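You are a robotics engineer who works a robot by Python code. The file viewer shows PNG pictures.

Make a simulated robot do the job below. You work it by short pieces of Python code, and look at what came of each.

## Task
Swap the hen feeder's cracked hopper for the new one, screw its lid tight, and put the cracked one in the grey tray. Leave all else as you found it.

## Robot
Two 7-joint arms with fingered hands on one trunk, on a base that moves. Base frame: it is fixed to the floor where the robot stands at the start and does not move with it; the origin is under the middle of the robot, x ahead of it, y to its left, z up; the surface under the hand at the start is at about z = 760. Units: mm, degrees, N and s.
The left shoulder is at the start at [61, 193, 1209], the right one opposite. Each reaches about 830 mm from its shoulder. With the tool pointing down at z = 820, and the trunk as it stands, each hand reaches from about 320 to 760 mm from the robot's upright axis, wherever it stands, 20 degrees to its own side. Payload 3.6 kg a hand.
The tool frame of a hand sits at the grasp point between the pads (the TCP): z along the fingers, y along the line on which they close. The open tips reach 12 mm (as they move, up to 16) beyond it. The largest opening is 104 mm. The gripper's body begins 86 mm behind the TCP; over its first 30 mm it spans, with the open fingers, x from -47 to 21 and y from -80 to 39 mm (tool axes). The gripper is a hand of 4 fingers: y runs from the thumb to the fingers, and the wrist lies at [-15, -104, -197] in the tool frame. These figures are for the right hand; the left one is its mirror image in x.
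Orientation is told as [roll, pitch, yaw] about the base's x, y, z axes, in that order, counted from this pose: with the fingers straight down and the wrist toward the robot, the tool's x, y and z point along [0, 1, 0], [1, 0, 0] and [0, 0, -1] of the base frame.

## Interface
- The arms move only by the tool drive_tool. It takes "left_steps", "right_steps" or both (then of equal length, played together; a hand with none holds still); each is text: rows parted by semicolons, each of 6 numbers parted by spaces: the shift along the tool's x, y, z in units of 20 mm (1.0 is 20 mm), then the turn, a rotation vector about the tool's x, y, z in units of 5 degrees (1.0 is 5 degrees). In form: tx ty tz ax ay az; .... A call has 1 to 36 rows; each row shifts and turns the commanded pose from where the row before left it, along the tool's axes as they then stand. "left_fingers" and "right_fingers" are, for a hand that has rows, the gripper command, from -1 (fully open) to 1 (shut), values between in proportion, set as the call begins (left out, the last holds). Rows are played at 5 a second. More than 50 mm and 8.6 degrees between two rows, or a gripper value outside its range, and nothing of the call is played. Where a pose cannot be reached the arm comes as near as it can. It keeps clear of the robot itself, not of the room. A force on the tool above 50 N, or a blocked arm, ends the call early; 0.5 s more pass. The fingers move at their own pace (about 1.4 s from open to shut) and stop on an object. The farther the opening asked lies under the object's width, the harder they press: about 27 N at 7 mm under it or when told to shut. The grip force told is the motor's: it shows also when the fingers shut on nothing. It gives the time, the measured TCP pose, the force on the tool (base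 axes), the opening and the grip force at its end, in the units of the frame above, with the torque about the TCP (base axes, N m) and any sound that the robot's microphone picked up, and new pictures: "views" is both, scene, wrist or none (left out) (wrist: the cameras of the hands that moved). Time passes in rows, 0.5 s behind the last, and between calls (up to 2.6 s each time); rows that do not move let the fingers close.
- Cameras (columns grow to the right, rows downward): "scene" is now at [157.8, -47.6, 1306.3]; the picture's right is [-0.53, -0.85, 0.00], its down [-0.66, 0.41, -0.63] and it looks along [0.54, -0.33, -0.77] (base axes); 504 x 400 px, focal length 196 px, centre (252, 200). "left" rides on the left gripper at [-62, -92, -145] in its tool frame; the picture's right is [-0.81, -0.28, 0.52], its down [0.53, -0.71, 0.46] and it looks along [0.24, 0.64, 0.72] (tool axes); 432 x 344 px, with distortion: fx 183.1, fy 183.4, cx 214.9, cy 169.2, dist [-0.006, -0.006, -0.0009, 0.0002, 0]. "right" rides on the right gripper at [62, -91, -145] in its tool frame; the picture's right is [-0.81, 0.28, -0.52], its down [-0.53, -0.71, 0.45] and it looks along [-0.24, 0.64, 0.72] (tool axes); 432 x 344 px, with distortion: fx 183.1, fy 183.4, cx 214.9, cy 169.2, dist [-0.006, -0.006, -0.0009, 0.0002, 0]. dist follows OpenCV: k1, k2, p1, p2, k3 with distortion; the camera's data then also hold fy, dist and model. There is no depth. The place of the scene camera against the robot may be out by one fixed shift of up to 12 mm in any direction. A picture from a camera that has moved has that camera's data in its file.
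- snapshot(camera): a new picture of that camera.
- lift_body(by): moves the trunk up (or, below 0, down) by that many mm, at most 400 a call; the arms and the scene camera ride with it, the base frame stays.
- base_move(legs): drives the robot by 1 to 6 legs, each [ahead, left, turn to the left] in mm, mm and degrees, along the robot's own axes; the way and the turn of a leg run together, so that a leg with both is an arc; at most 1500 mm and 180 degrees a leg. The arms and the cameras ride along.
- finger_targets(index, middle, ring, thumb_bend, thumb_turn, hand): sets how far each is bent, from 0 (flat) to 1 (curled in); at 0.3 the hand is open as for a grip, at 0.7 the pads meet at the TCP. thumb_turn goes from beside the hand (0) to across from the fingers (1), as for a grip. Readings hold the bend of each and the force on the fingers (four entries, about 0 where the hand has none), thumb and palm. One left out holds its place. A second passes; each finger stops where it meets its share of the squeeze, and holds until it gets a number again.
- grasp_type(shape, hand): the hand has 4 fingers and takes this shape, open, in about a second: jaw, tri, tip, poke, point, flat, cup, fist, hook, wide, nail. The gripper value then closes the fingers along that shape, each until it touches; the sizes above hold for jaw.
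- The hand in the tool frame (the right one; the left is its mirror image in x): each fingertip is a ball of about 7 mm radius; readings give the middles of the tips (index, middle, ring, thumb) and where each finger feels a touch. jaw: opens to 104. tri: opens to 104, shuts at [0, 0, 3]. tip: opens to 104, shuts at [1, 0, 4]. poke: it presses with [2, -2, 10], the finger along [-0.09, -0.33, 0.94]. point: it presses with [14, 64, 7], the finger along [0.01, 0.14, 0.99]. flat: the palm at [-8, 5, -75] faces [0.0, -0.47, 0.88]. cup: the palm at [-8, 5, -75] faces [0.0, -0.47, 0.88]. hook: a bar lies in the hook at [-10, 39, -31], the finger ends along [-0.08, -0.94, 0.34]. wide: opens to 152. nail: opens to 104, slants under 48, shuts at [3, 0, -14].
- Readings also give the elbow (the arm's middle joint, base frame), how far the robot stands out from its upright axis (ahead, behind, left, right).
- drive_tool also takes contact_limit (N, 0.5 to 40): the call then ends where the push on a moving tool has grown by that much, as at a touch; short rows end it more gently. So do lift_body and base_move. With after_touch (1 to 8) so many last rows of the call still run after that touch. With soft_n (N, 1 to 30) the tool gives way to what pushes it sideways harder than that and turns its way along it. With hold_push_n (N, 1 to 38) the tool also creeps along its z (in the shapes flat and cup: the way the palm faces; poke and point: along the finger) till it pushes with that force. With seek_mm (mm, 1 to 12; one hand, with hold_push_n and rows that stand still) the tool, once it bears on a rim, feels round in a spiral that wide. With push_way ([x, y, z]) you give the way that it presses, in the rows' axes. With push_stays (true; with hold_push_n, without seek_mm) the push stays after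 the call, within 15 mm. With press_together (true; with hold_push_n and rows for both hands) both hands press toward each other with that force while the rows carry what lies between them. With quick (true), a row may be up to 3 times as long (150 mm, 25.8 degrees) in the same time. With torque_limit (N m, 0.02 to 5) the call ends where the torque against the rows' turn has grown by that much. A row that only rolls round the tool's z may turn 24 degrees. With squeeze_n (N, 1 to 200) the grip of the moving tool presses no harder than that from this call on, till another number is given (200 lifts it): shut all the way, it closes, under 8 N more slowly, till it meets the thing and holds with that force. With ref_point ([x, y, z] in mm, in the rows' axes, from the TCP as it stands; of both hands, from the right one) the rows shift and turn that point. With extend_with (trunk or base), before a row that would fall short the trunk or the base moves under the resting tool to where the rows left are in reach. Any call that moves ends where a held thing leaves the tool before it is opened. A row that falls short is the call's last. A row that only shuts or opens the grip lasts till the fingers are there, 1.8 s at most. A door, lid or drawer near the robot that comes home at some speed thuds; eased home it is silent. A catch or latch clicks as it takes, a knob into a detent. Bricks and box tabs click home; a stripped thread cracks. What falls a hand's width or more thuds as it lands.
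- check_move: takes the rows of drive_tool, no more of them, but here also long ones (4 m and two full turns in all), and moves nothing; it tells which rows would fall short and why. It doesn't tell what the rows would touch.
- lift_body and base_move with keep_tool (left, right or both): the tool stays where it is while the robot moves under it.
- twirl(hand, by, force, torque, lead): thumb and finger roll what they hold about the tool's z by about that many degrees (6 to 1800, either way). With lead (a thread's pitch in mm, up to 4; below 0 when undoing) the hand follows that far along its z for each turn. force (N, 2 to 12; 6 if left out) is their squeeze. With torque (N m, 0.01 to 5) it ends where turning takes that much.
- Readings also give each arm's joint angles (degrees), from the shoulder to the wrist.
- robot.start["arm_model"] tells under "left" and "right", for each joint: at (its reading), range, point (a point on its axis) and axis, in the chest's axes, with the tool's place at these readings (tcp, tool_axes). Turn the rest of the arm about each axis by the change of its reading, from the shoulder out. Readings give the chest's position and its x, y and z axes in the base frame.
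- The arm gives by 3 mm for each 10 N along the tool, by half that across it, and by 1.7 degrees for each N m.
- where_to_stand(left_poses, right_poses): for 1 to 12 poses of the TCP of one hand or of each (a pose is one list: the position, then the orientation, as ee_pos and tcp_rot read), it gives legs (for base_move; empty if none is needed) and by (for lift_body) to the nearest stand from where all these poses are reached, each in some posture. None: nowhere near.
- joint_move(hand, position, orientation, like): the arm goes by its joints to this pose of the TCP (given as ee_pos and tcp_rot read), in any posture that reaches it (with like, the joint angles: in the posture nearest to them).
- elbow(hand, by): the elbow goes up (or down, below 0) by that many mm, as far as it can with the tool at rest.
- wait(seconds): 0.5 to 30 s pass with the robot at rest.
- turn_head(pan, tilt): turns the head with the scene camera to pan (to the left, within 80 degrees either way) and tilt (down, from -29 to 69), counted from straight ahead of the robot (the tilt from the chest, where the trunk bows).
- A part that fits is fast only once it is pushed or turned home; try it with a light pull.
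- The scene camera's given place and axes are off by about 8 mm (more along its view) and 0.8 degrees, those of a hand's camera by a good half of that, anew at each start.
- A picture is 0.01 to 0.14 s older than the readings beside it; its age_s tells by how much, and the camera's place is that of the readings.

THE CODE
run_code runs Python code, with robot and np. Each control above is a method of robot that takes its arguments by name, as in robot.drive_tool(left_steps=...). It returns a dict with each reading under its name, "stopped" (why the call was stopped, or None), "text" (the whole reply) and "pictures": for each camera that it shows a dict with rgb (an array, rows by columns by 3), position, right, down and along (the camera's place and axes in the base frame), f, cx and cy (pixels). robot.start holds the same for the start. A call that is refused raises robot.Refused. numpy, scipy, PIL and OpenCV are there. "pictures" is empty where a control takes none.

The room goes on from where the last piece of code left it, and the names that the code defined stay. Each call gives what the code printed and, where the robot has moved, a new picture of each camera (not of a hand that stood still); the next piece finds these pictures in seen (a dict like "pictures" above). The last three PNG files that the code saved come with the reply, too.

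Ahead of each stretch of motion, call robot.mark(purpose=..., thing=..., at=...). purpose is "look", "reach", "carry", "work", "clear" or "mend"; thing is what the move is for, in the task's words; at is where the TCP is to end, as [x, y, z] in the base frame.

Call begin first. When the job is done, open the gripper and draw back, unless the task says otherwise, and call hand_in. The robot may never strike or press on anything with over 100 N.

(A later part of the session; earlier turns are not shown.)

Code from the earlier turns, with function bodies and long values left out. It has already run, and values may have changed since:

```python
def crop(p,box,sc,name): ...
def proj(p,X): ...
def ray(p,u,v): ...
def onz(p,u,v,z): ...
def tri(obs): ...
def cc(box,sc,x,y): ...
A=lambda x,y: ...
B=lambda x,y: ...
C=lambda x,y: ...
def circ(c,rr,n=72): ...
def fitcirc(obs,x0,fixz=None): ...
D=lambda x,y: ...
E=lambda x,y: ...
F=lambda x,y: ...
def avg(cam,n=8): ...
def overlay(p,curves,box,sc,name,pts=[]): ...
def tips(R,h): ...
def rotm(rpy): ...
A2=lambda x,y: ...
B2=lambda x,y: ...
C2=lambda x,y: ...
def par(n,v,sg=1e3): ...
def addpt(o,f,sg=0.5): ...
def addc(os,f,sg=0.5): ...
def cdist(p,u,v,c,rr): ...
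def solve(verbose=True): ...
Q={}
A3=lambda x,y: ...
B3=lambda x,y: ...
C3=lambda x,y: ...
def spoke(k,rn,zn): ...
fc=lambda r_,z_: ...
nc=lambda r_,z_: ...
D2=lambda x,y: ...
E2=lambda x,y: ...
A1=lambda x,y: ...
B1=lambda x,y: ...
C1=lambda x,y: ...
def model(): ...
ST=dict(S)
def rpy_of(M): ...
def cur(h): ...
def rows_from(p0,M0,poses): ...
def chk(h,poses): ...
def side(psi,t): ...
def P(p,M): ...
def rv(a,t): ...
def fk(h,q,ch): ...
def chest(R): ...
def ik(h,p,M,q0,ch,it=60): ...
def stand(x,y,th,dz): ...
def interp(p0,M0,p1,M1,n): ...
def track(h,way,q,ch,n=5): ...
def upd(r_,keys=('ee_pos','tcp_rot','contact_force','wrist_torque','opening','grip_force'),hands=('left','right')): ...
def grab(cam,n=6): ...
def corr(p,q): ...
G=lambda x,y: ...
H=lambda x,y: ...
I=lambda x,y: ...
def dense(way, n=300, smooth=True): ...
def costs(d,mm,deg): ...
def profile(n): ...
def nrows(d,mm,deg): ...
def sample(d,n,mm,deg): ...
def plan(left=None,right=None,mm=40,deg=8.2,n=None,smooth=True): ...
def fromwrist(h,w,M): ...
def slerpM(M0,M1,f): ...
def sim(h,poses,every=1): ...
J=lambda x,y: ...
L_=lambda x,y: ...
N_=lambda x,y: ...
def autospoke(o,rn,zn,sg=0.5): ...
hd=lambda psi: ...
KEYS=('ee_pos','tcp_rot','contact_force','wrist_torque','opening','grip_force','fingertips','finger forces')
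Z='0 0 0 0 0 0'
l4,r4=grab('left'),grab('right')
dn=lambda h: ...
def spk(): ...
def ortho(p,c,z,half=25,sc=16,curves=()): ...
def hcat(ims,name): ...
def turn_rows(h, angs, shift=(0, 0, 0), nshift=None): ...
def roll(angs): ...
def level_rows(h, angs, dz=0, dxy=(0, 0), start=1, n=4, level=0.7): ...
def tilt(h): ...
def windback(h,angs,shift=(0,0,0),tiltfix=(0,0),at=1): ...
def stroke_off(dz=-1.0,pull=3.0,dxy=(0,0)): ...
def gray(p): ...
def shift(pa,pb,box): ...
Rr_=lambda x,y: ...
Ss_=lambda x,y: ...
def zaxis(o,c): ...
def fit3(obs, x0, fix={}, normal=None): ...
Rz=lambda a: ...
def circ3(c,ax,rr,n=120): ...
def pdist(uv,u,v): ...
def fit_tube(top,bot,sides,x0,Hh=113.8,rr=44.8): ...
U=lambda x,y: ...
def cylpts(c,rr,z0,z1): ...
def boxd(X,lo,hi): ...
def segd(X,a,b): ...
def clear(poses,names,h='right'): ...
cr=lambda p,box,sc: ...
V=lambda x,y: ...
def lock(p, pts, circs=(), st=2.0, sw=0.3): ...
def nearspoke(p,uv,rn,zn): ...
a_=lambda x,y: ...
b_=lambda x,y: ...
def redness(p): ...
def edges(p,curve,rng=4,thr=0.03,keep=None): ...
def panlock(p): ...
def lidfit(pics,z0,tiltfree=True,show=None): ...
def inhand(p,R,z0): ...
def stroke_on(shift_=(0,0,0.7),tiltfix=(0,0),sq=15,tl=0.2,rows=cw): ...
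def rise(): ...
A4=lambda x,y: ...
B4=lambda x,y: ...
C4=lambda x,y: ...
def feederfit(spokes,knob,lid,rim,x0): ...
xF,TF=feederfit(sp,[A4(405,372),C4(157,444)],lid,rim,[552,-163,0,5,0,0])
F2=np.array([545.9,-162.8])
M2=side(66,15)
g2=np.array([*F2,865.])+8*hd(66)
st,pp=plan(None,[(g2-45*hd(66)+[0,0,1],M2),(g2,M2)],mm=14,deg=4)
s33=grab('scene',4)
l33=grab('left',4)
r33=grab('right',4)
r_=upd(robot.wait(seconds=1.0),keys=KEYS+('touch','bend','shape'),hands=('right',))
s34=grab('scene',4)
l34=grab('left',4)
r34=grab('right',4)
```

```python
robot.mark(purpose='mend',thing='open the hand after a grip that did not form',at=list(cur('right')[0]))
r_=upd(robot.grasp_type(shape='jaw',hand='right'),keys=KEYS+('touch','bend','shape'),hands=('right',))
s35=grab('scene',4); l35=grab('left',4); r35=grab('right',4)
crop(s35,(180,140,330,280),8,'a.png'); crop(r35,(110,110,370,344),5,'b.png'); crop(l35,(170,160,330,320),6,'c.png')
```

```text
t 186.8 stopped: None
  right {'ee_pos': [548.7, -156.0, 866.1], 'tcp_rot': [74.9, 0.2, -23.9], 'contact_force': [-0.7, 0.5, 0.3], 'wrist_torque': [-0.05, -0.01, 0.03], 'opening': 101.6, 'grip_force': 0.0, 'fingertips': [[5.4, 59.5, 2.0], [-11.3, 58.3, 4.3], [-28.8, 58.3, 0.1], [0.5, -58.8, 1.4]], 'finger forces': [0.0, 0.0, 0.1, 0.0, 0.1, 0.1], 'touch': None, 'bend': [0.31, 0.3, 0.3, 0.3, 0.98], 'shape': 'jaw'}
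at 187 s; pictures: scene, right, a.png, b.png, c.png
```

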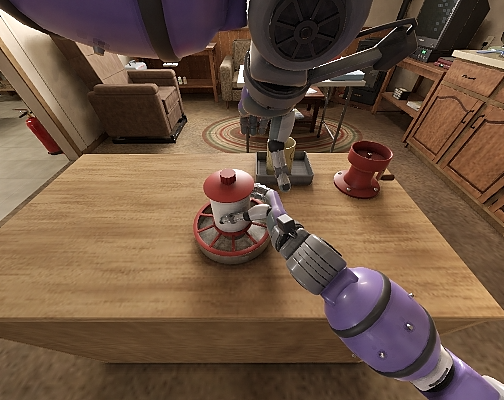

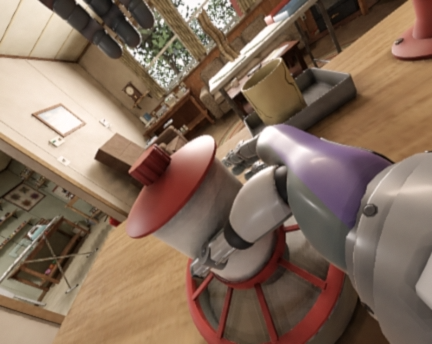

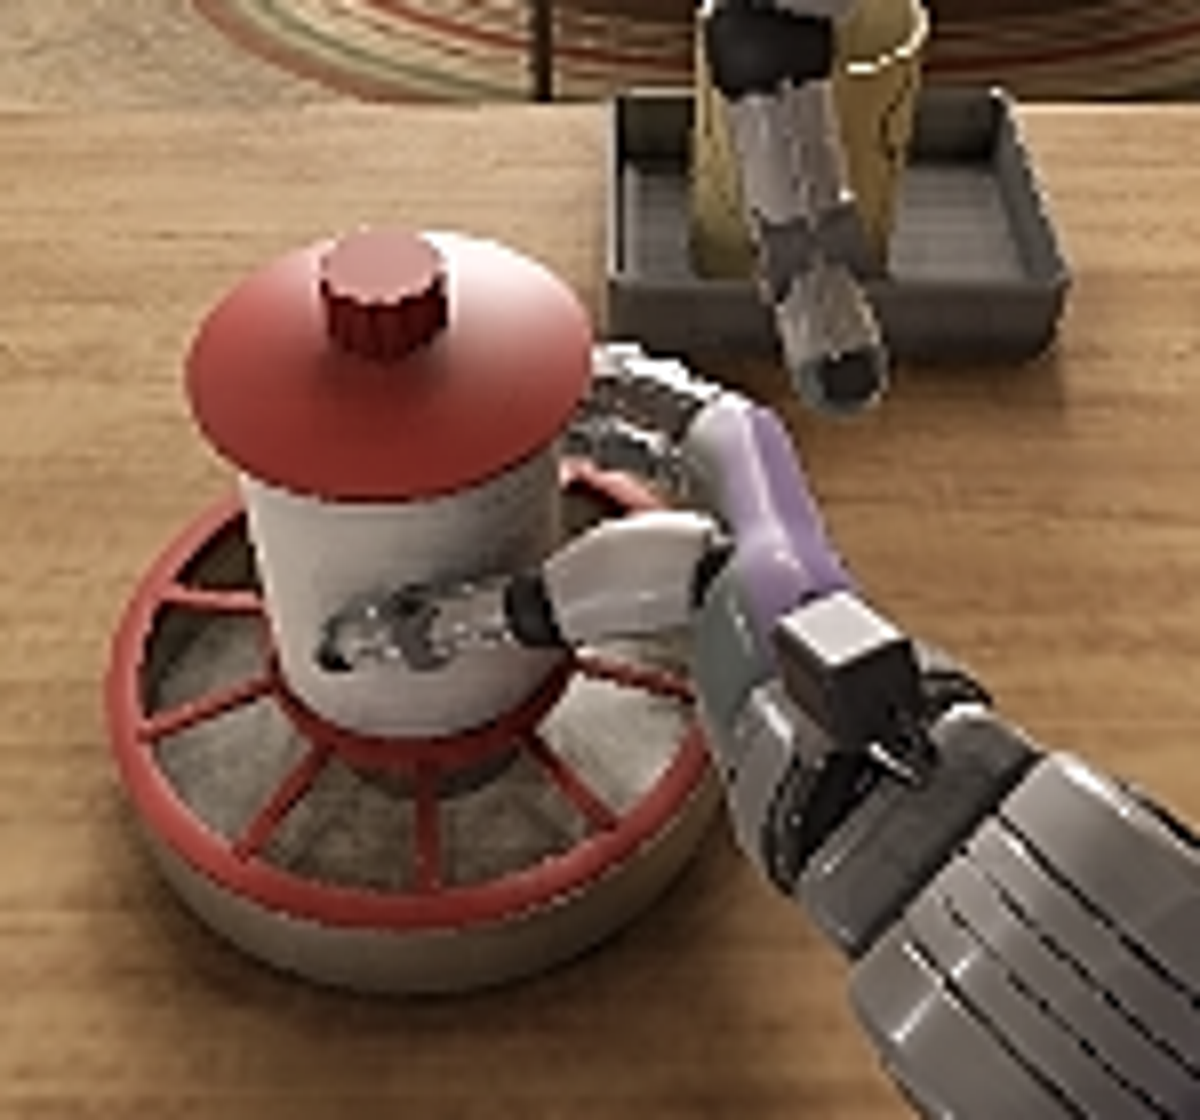

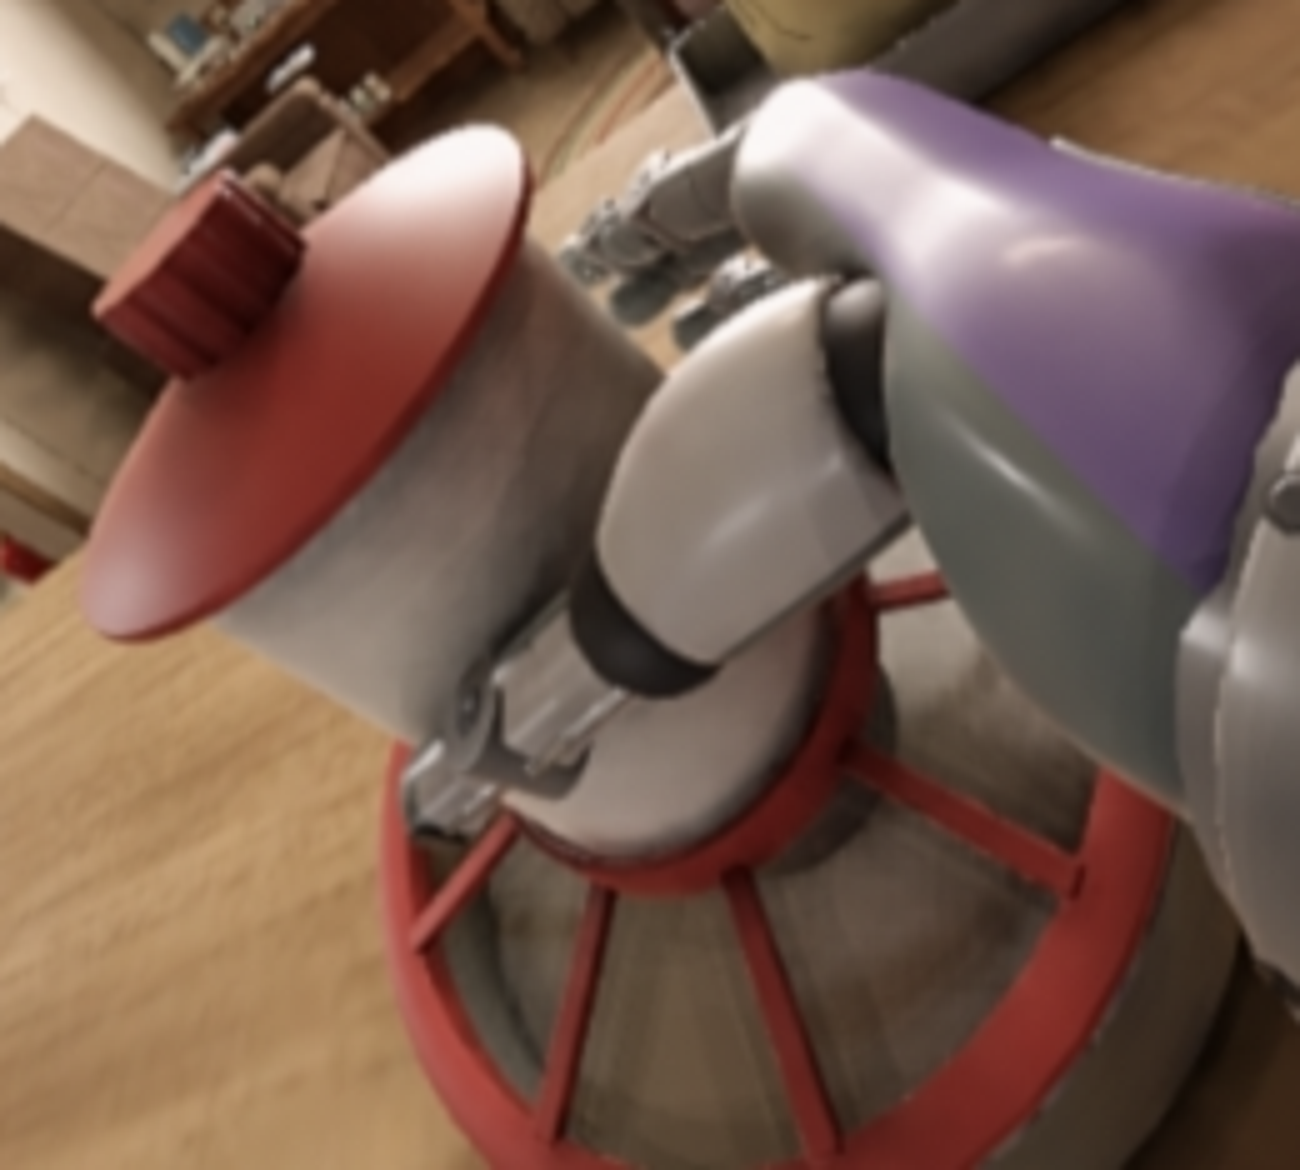

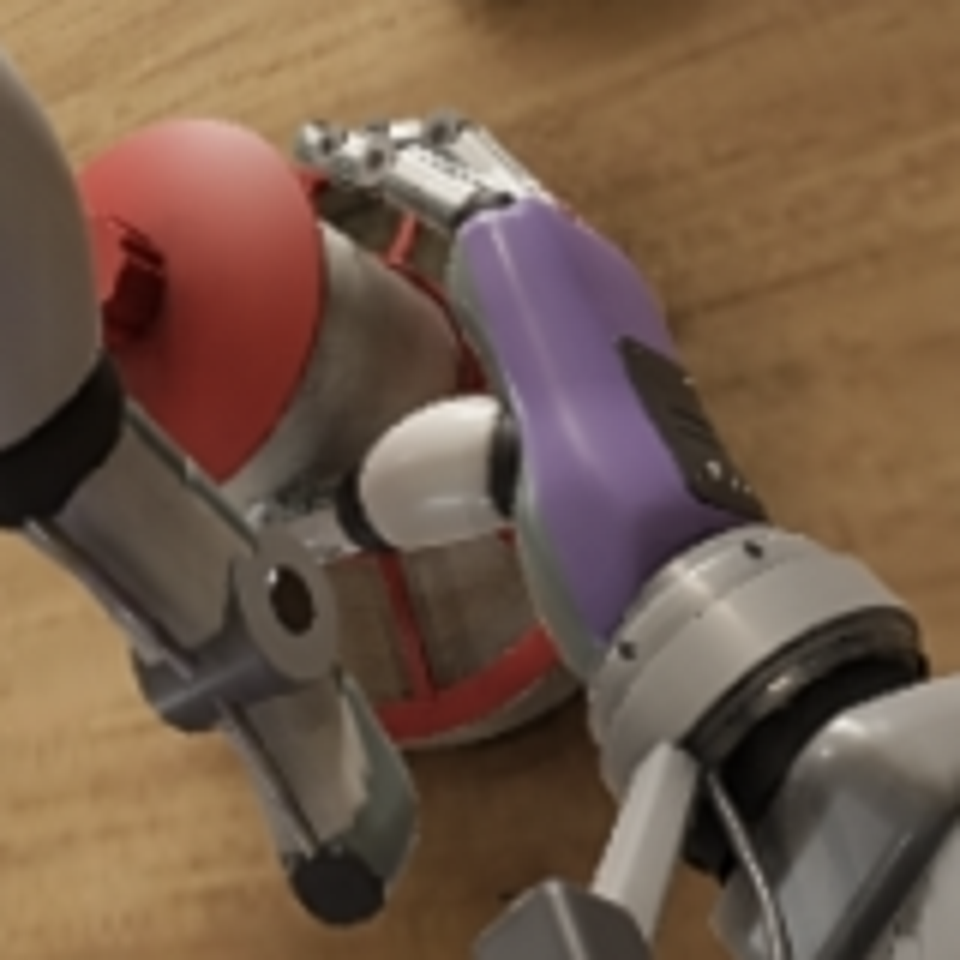

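```python
A5=lambda x,y:(s35,180+x/8,140+y/8); B5=lambda x,y:(r35,110+x/5,110+y/5); C5=lambda x,y:(l35,170+x/6,160+y/6)
sp=[A5(*a) for a in [(168,597),(142,731),(245,850),(428,888),(607,825)]]+[B5(*a) for a in [(420,940),(548,1135),(825,1150),(1075,878)]]+[C5(425,697)]
lid=[A5(*a) for a in [(185,372),(230,280),(245,470),(390,502),(540,455),(596,360),(540,265)]]+[B5(*a) for a in [(80,600),(125,640),(300,550),(450,370),(533,190),(490,124)]]+[C5(*a) for a in [(200,120),(290,165),(326,260),(300,380),(230,475),(110,150)]]
rim=[A5(*a) for a in [(106,695),(170,545),(170,850),(420,930),(650,835)]]+[B5(*a) for a in [(382,860),(430,1085),(1050,1090),(1165,860)]]
xF2,TF2=feederfit(sp,[A5(383,265)],lid,rim,[545,-146,0,20,0,0])
p,M=cur('right'); print('axis in tool at TCP height',(M.T@(np.array([*xF2[:2],p[2]])-p)).round(1))
overlay(corr(s35,Q),[TF2(c_) for c_ in spk()+model()[:4]],(180,140,330,280),7,'a.png')
```

```text
x,y,dz,turn,tilt [ 5.456e+02 -1.414e+02 -4.000e-01  2.290e+01  6.000e-01 -5.000e-01] rms 0.57 moved [31.8 72.6] 79.2
axis in tool at TCP height [ 3.1 -8.8 11.6]
at 187 s; pictures: a.png
```

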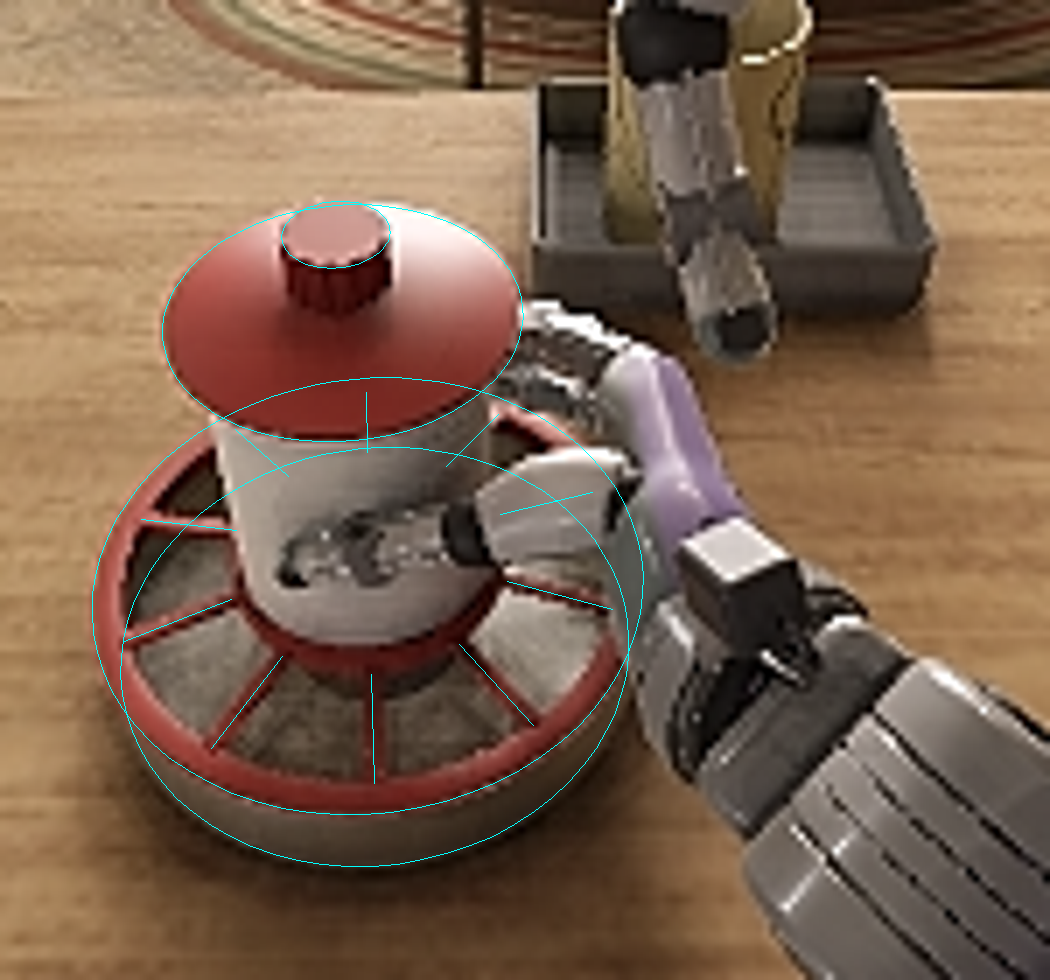

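```python
F3=np.array([546.0,-141.6]); M3=side(75,20); g3=np.array([*F3,869.])+3*hd(75)
p,M=cur('right')
robot.mark(purpose='mend',thing='grip the new hopper to put the feeder back',at=list(g3))
lat=-M[:,1]*7.5
poses=[(p+lat*0.5,M),(p+lat,slerpM(M,M3,0.15))]+[(p+lat+(g3-p-lat)*f,slerpM(M,M3,0.15+0.85*f)) for f in (0.25,0.5,0.75,1)]
r_=upd(robot.drive_tool(right_steps=rows_from(p,M,poses),contact_limit=4),keys=KEYS+('touch','bend'),hands=('right',))
s36=grab('scene',4); l36=grab('left',4); r36=grab('right',4)
overlay(corr(s36,Q),[TF2(c_) for c_ in spk()+model()[:4]],(180,140,330,280),7,'a.png')
hcat([cr(q,(120,110,320,310),4) for q in (r4,r36)],'b.png')
overlay(corr(l36,Q),[TF2(c_) for c_ in model()[:3]],(170,160,330,320),6,'c.png',tips(ST,'right'))
```

```text
t 188.4 stopped: None
  right {'ee_pos': [548.6, -137.6, 868.9], 'tcp_rot': [69.8, 0.0, -15.0], 'contact_force': [0.6, 0.2, -0.8], 'wrist_torque': [0.01, 0.01, -0.02], 'opening': 94.4, 'grip_force': 0.0, 'fingertips': [[5.4, 59.5, 2.0], [-11.3, 58.3, 4.3], [-28.0, 59.9, 0.3], [-0.3, -59.0, 0.8]], 'finger forces': [0.1, 0.1, 0.1, 0.0, 0.0, 0.1], 'touch': None, 'bend': [0.31, 0.3, 0.3, 0.35, 0.97]}
  | right joints allow a turn about the tool's z of: [40.0, -280.0]
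at 189 s; pictures: scene, right, a.png, b.png, c.png
```

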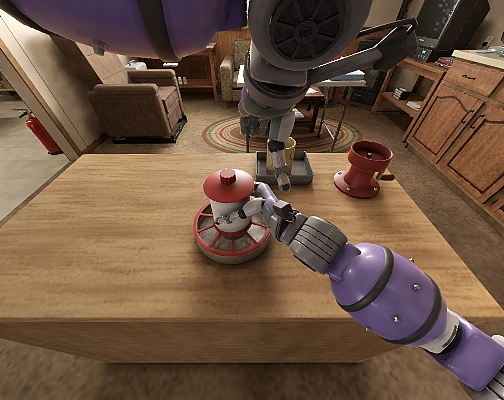

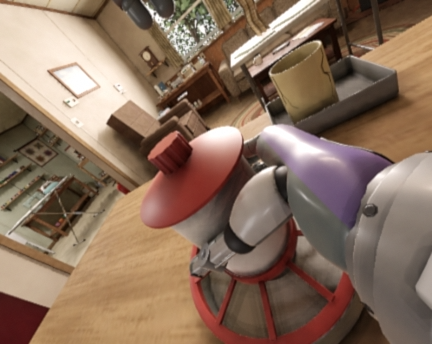

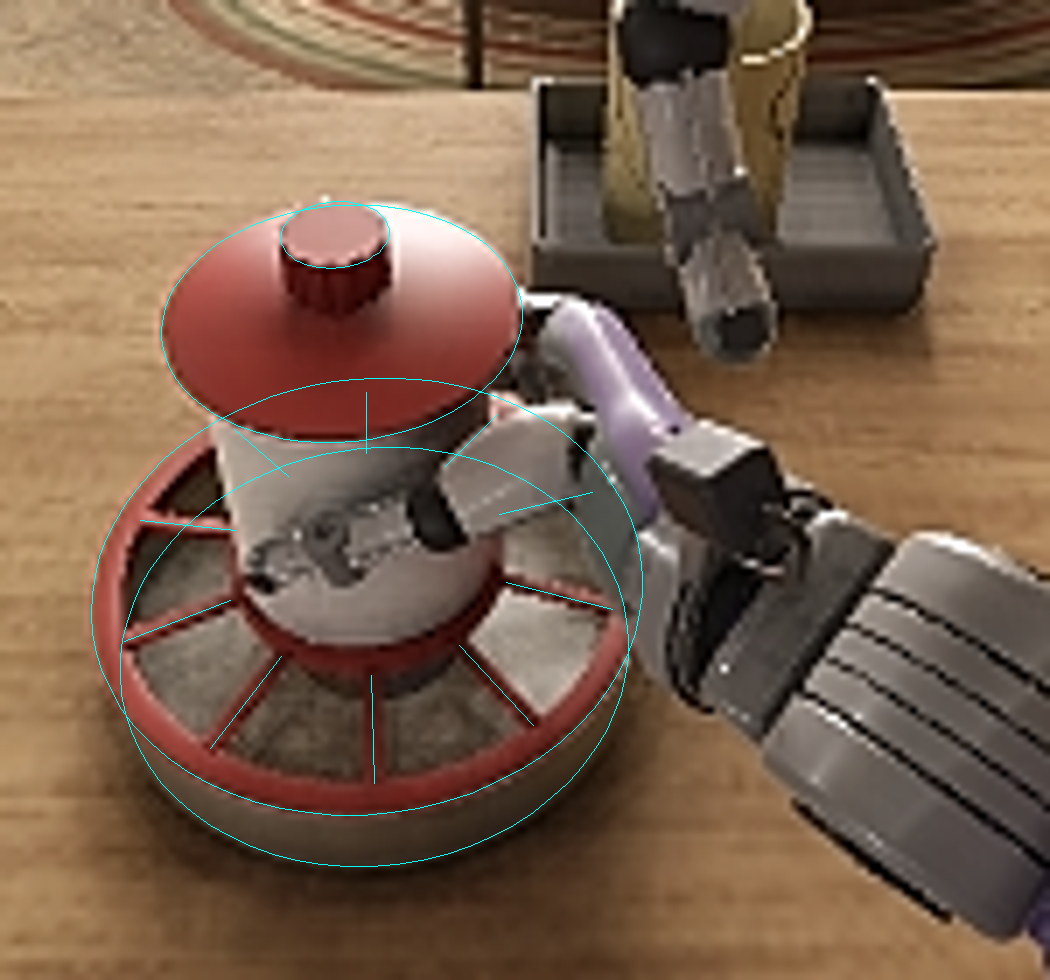

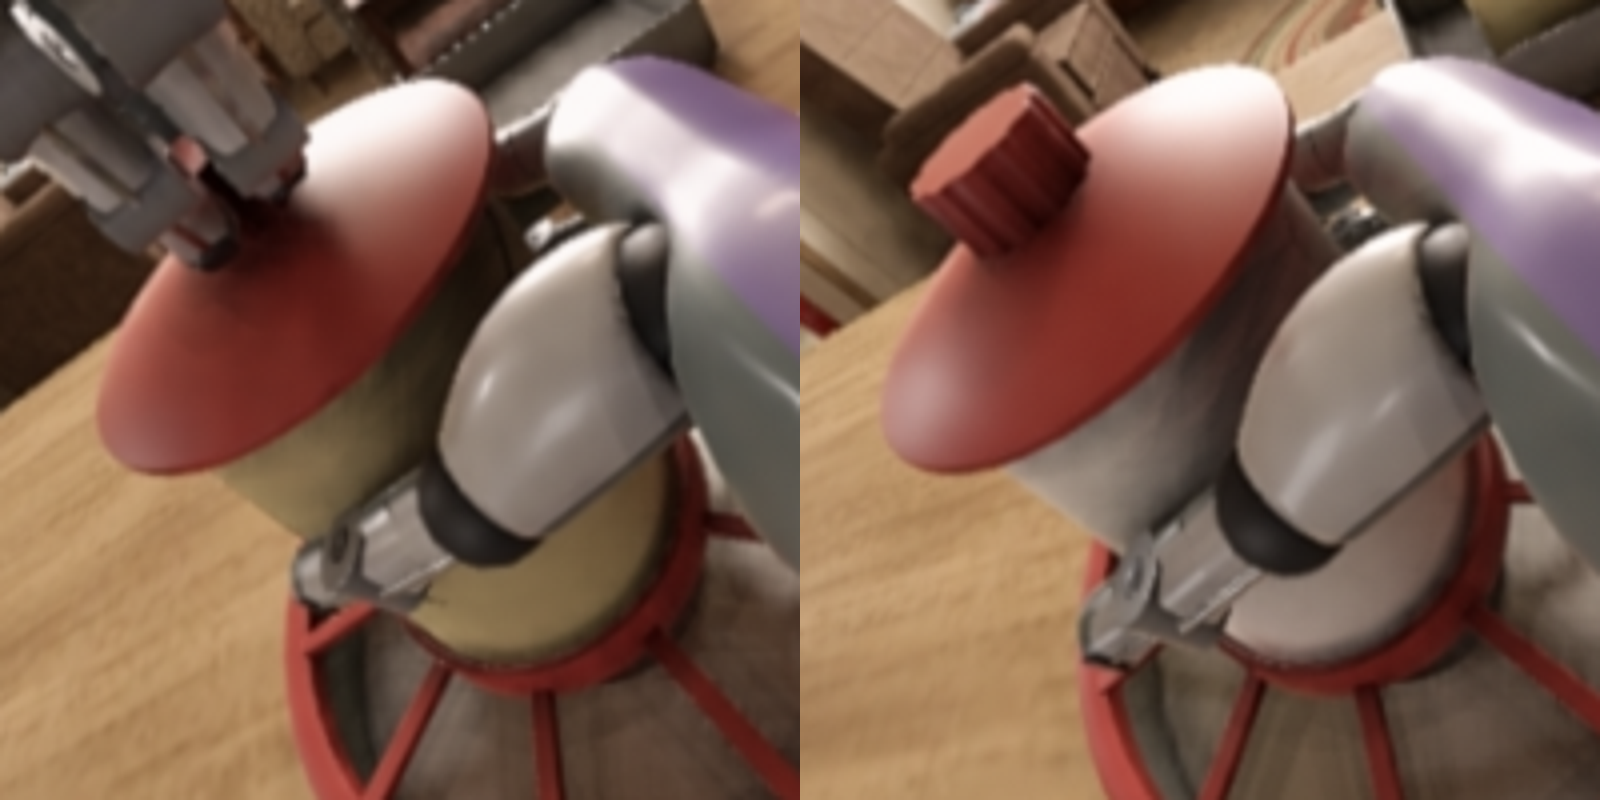

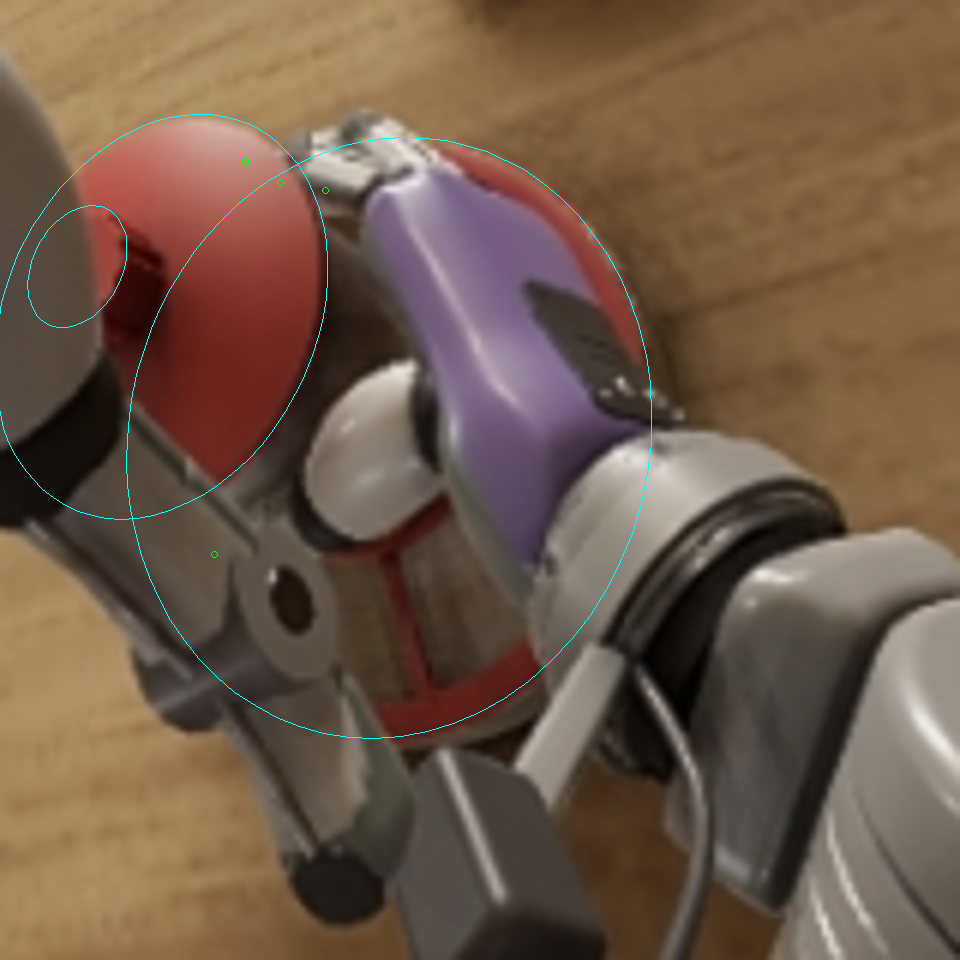

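```python
pl_,Ml=cur('left')
r_=upd(robot.drive_tool(right_steps=';'.join([Z]*4),right_fingers=1,squeeze_n=200,left_steps=rows_from(pl_,Ml,[(pl_+[0,0,d],Ml) for d in (4,12,20,24)])),keys=KEYS+('touch','bend'))
s37=grab('scene',4); r37=grab('right',4)
overlay(corr(s37,Q),[TF2(c_) for c_ in spk()+model()[:4]],(180,140,330,280),7,'a.png')
```

```text
t 192.6 stopped: None
  left {'ee_pos': [506.2, -221.4, 1029.1], 'tcp_rot': [0.0, 0.1, 10.9], 'contact_force': [0.1, 0.0, -0.8], 'wrist_torque': [0.01, -0.02, 0.01], 'opening': 151.8, 'grip_force': 0.1, 'fingertips': [[-6.2, 82.8, -14.3], [11.0, 82.7, -12.2], [28.2, 83.9, -16.7], [0.3, -83.3, -15.0]], 'finger forces': [0.0, 0.0, 0.0, 0.0, 0.0, 0.0], 'touch': None, 'bend': [0.14, 0.16, 0.13, 0.0, 1.0]}
  right {'ee_pos': [548.0, -139.2, 869.2], 'tcp_rot': [69.7, -0.3, -15.1], 'contact_force': [1.2, -3.3, 0.3], 'wrist_torque': [-0.12, -0.06, -0.03], 'opening': 80.7, 'grip_force': 0.0, 'fingertips': [[5.7, 47.2, 3.2], [-10.7, 45.4, 4.0], [-27.7, 43.9, 0.6], [-0.2, -53.9, 2.6]], 'finger forces': [0.1, 0.1, 0.3, 0.0, 0.4, 0.1], 'touch': [None, None, None, [0.5, -47.8, -3.8]], 'bend': [0.4, 0.41, 0.42, 0.38, 0.98]}
  | left joints allow a turn about the tool's z of: [170.0, -110.0]
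  | right joints allow a turn about the tool's z of: [130.0, -330.0]
at 193 s; pictures: scene, right, left, a.png
```

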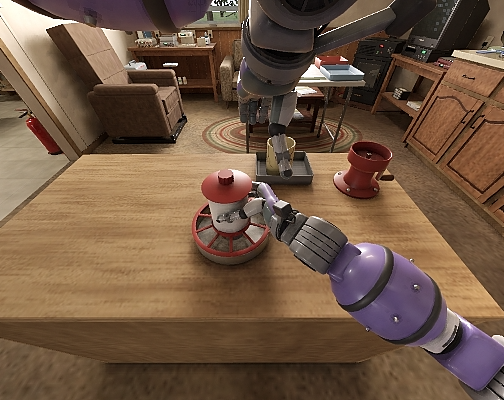

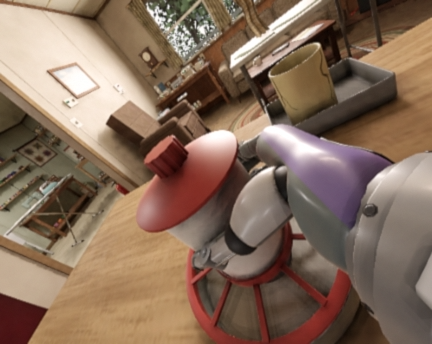

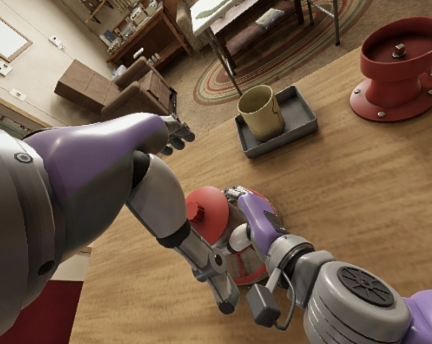

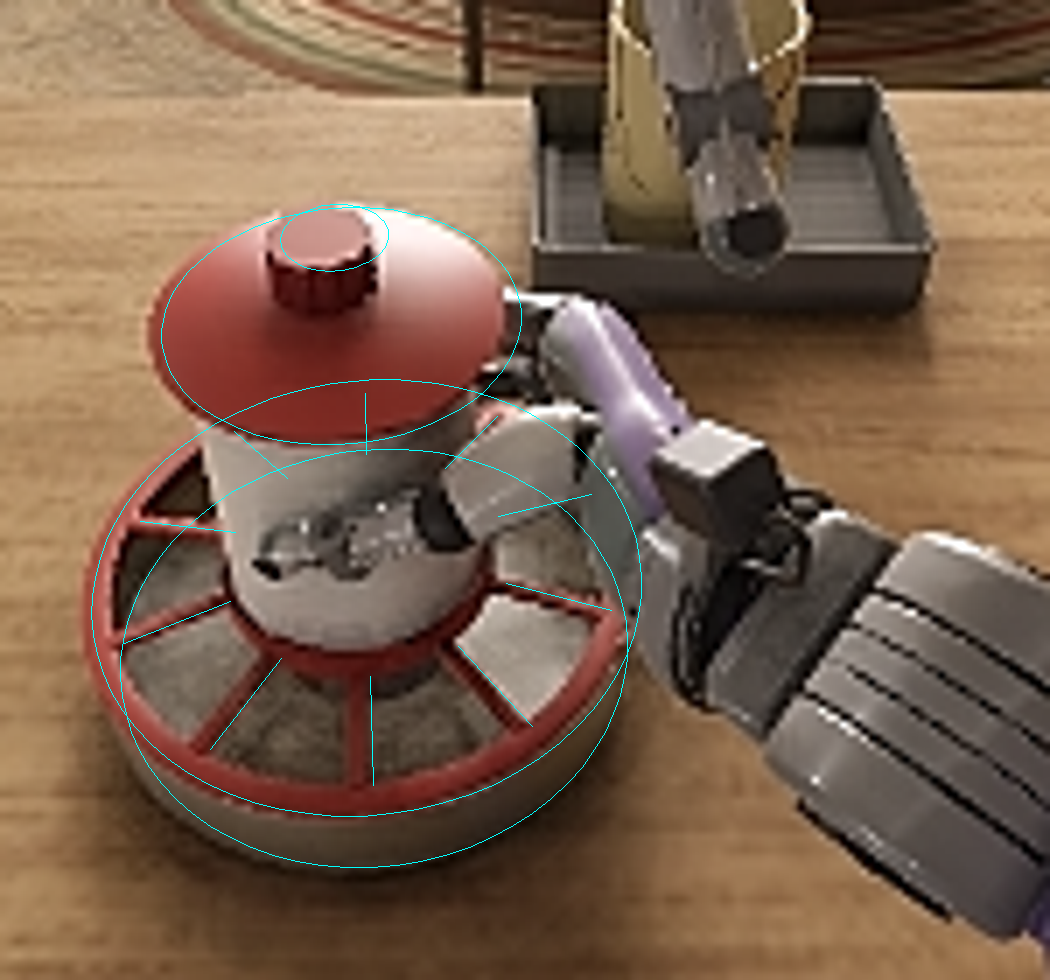

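```python
s38=grab('scene',2); r38=grab('right',2); l38=grab('left',2)
overlay(corr(s38,Q),[TF2(c_) for c_ in spk()+model()[:4]],(180,140,330,280),7,'a.png')
hcat([cr(q,(120,110,320,310),4) for q in (r36,r38)],'b.png')
crop(l38,(170,170,300,290),8,'c.png')
print(robot.check_move(right_steps=Z)['text'])
```

```text
every row is in reach
right fingertips at the last pose, as now bent (base frame): [[594.0, -144.0, 874.0], [591.0, -150.0, 858.0], [587.0, -159.0, 843.0], [496.0, -122.0, 868.0]]
at 193 s; pictures: scene, a.png, b.png, c.png
```

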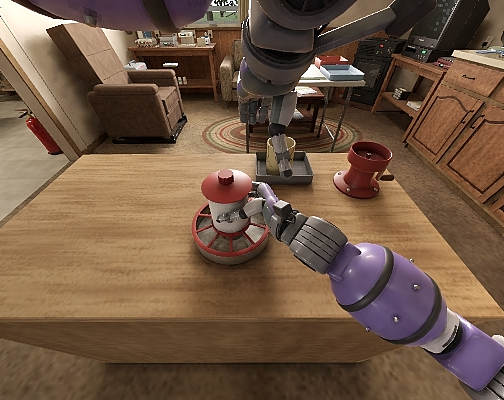

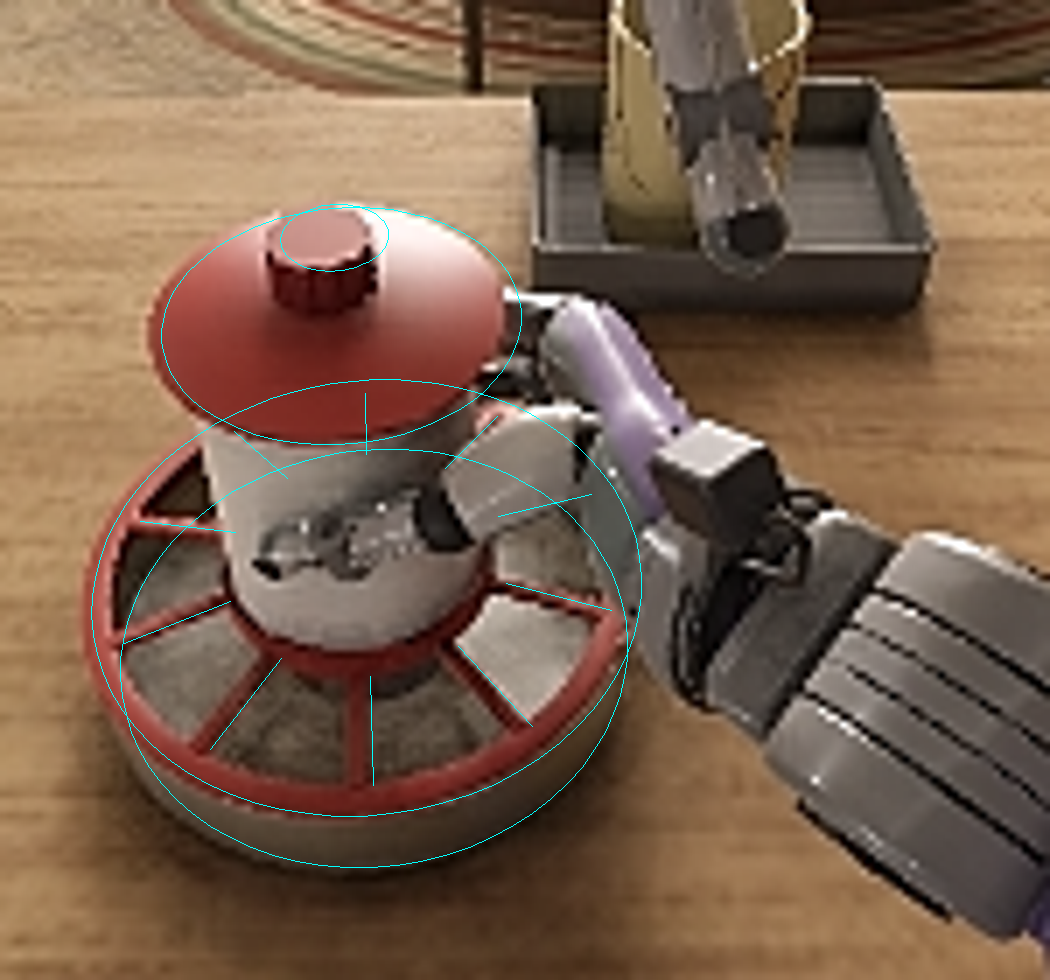

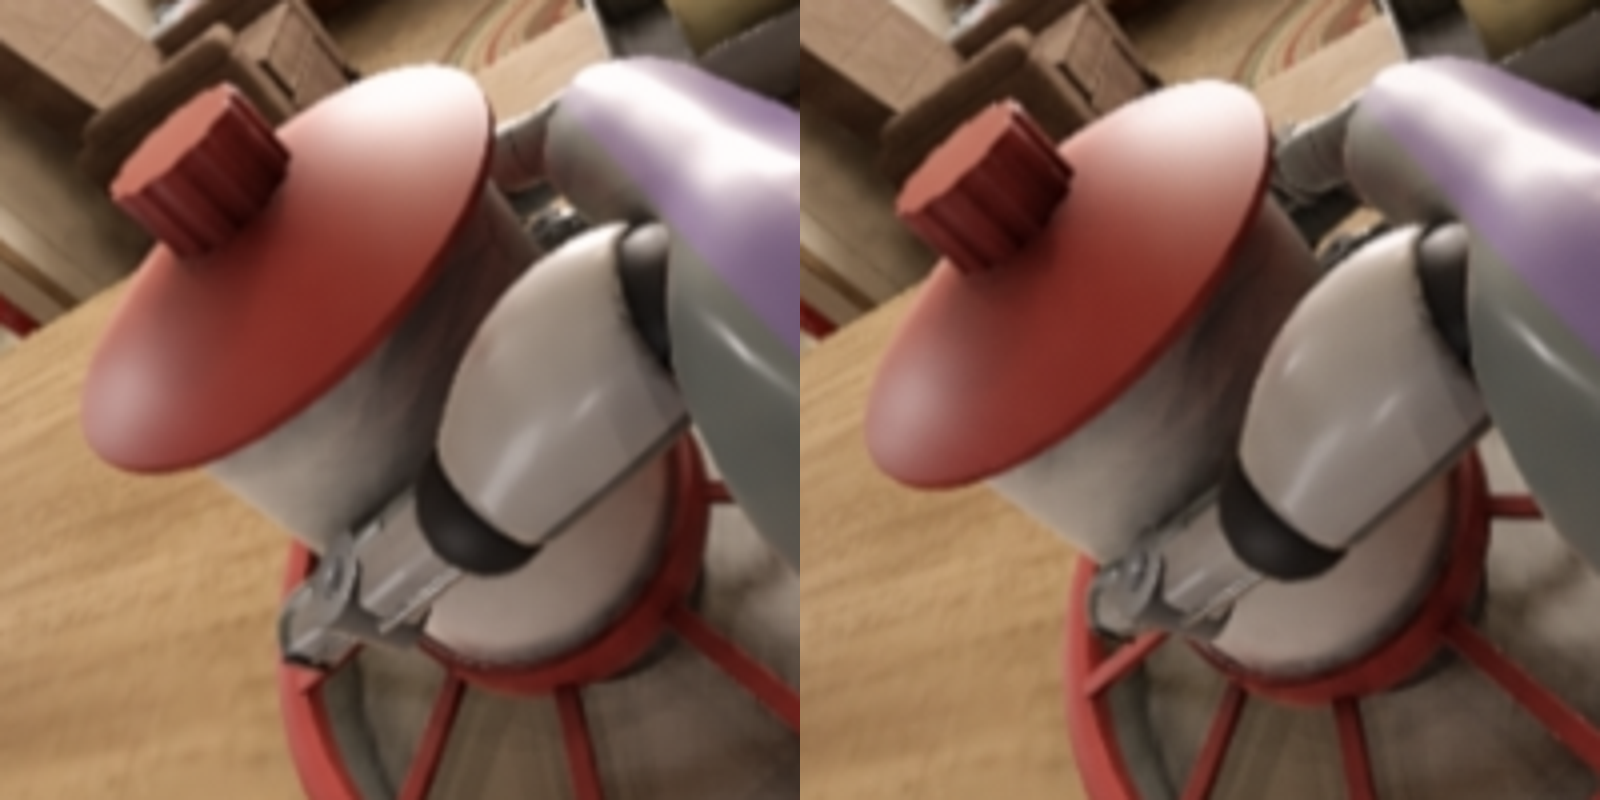

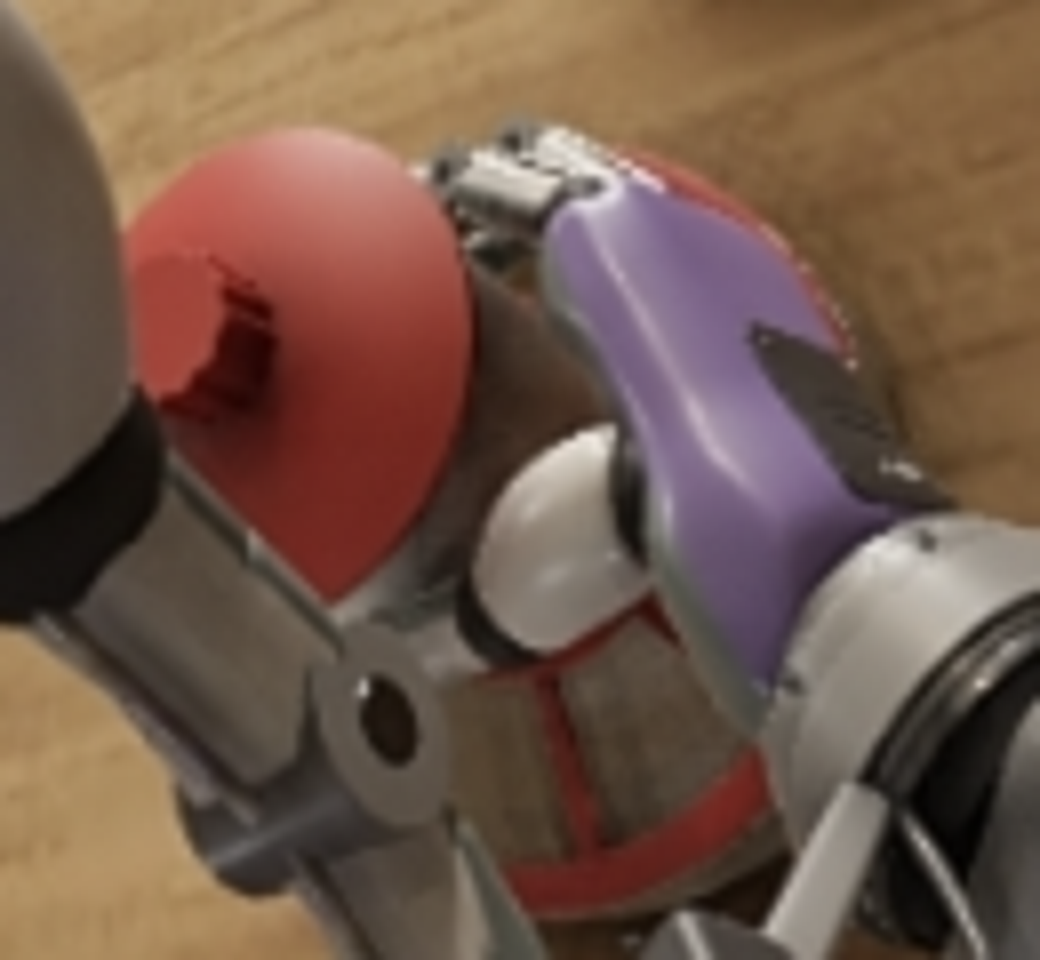

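```python
r_=upd(robot.wait(seconds=0.5),keys=KEYS+('touch','bend','mean force'),hands=('right',))
s39=grab('scene',2); r39=grab('right',2)
overlay(corr(s39,Q),[TF2(c_) for c_ in spk()+model()[:4]],(180,140,330,280),7,'a.png')
hcat([cr(q,(120,110,320,310),4) for q in (r38,r39)],'b.png')
```

```text
t 193.1 stopped: None
  right {'ee_pos': [547.9, -139.3, 869.6], 'tcp_rot': [69.6, -0.5, -15.1], 'contact_force': [1.4, -1.9, 0.3], 'wrist_torque': [-0.08, -0.04, 0.06], 'opening': 81.3, 'grip_force': 0.1, 'fingertips': [[6.0, 45.8, 3.4], [-11.2, 43.5, 4.7], [-28.2, 41.2, -1.0], [-0.3, -55.2, 2.1]], 'finger forces': [0.0, 0.0, 0.0, 0.0, 0.0, 0.0], 'touch': None, 'bend': [0.4, 0.42, 0.44, 0.37, 0.98], 'mean force': [1.38, -2.42, 0.85]}
at 193 s; pictures: scene, a.png, b.png
```

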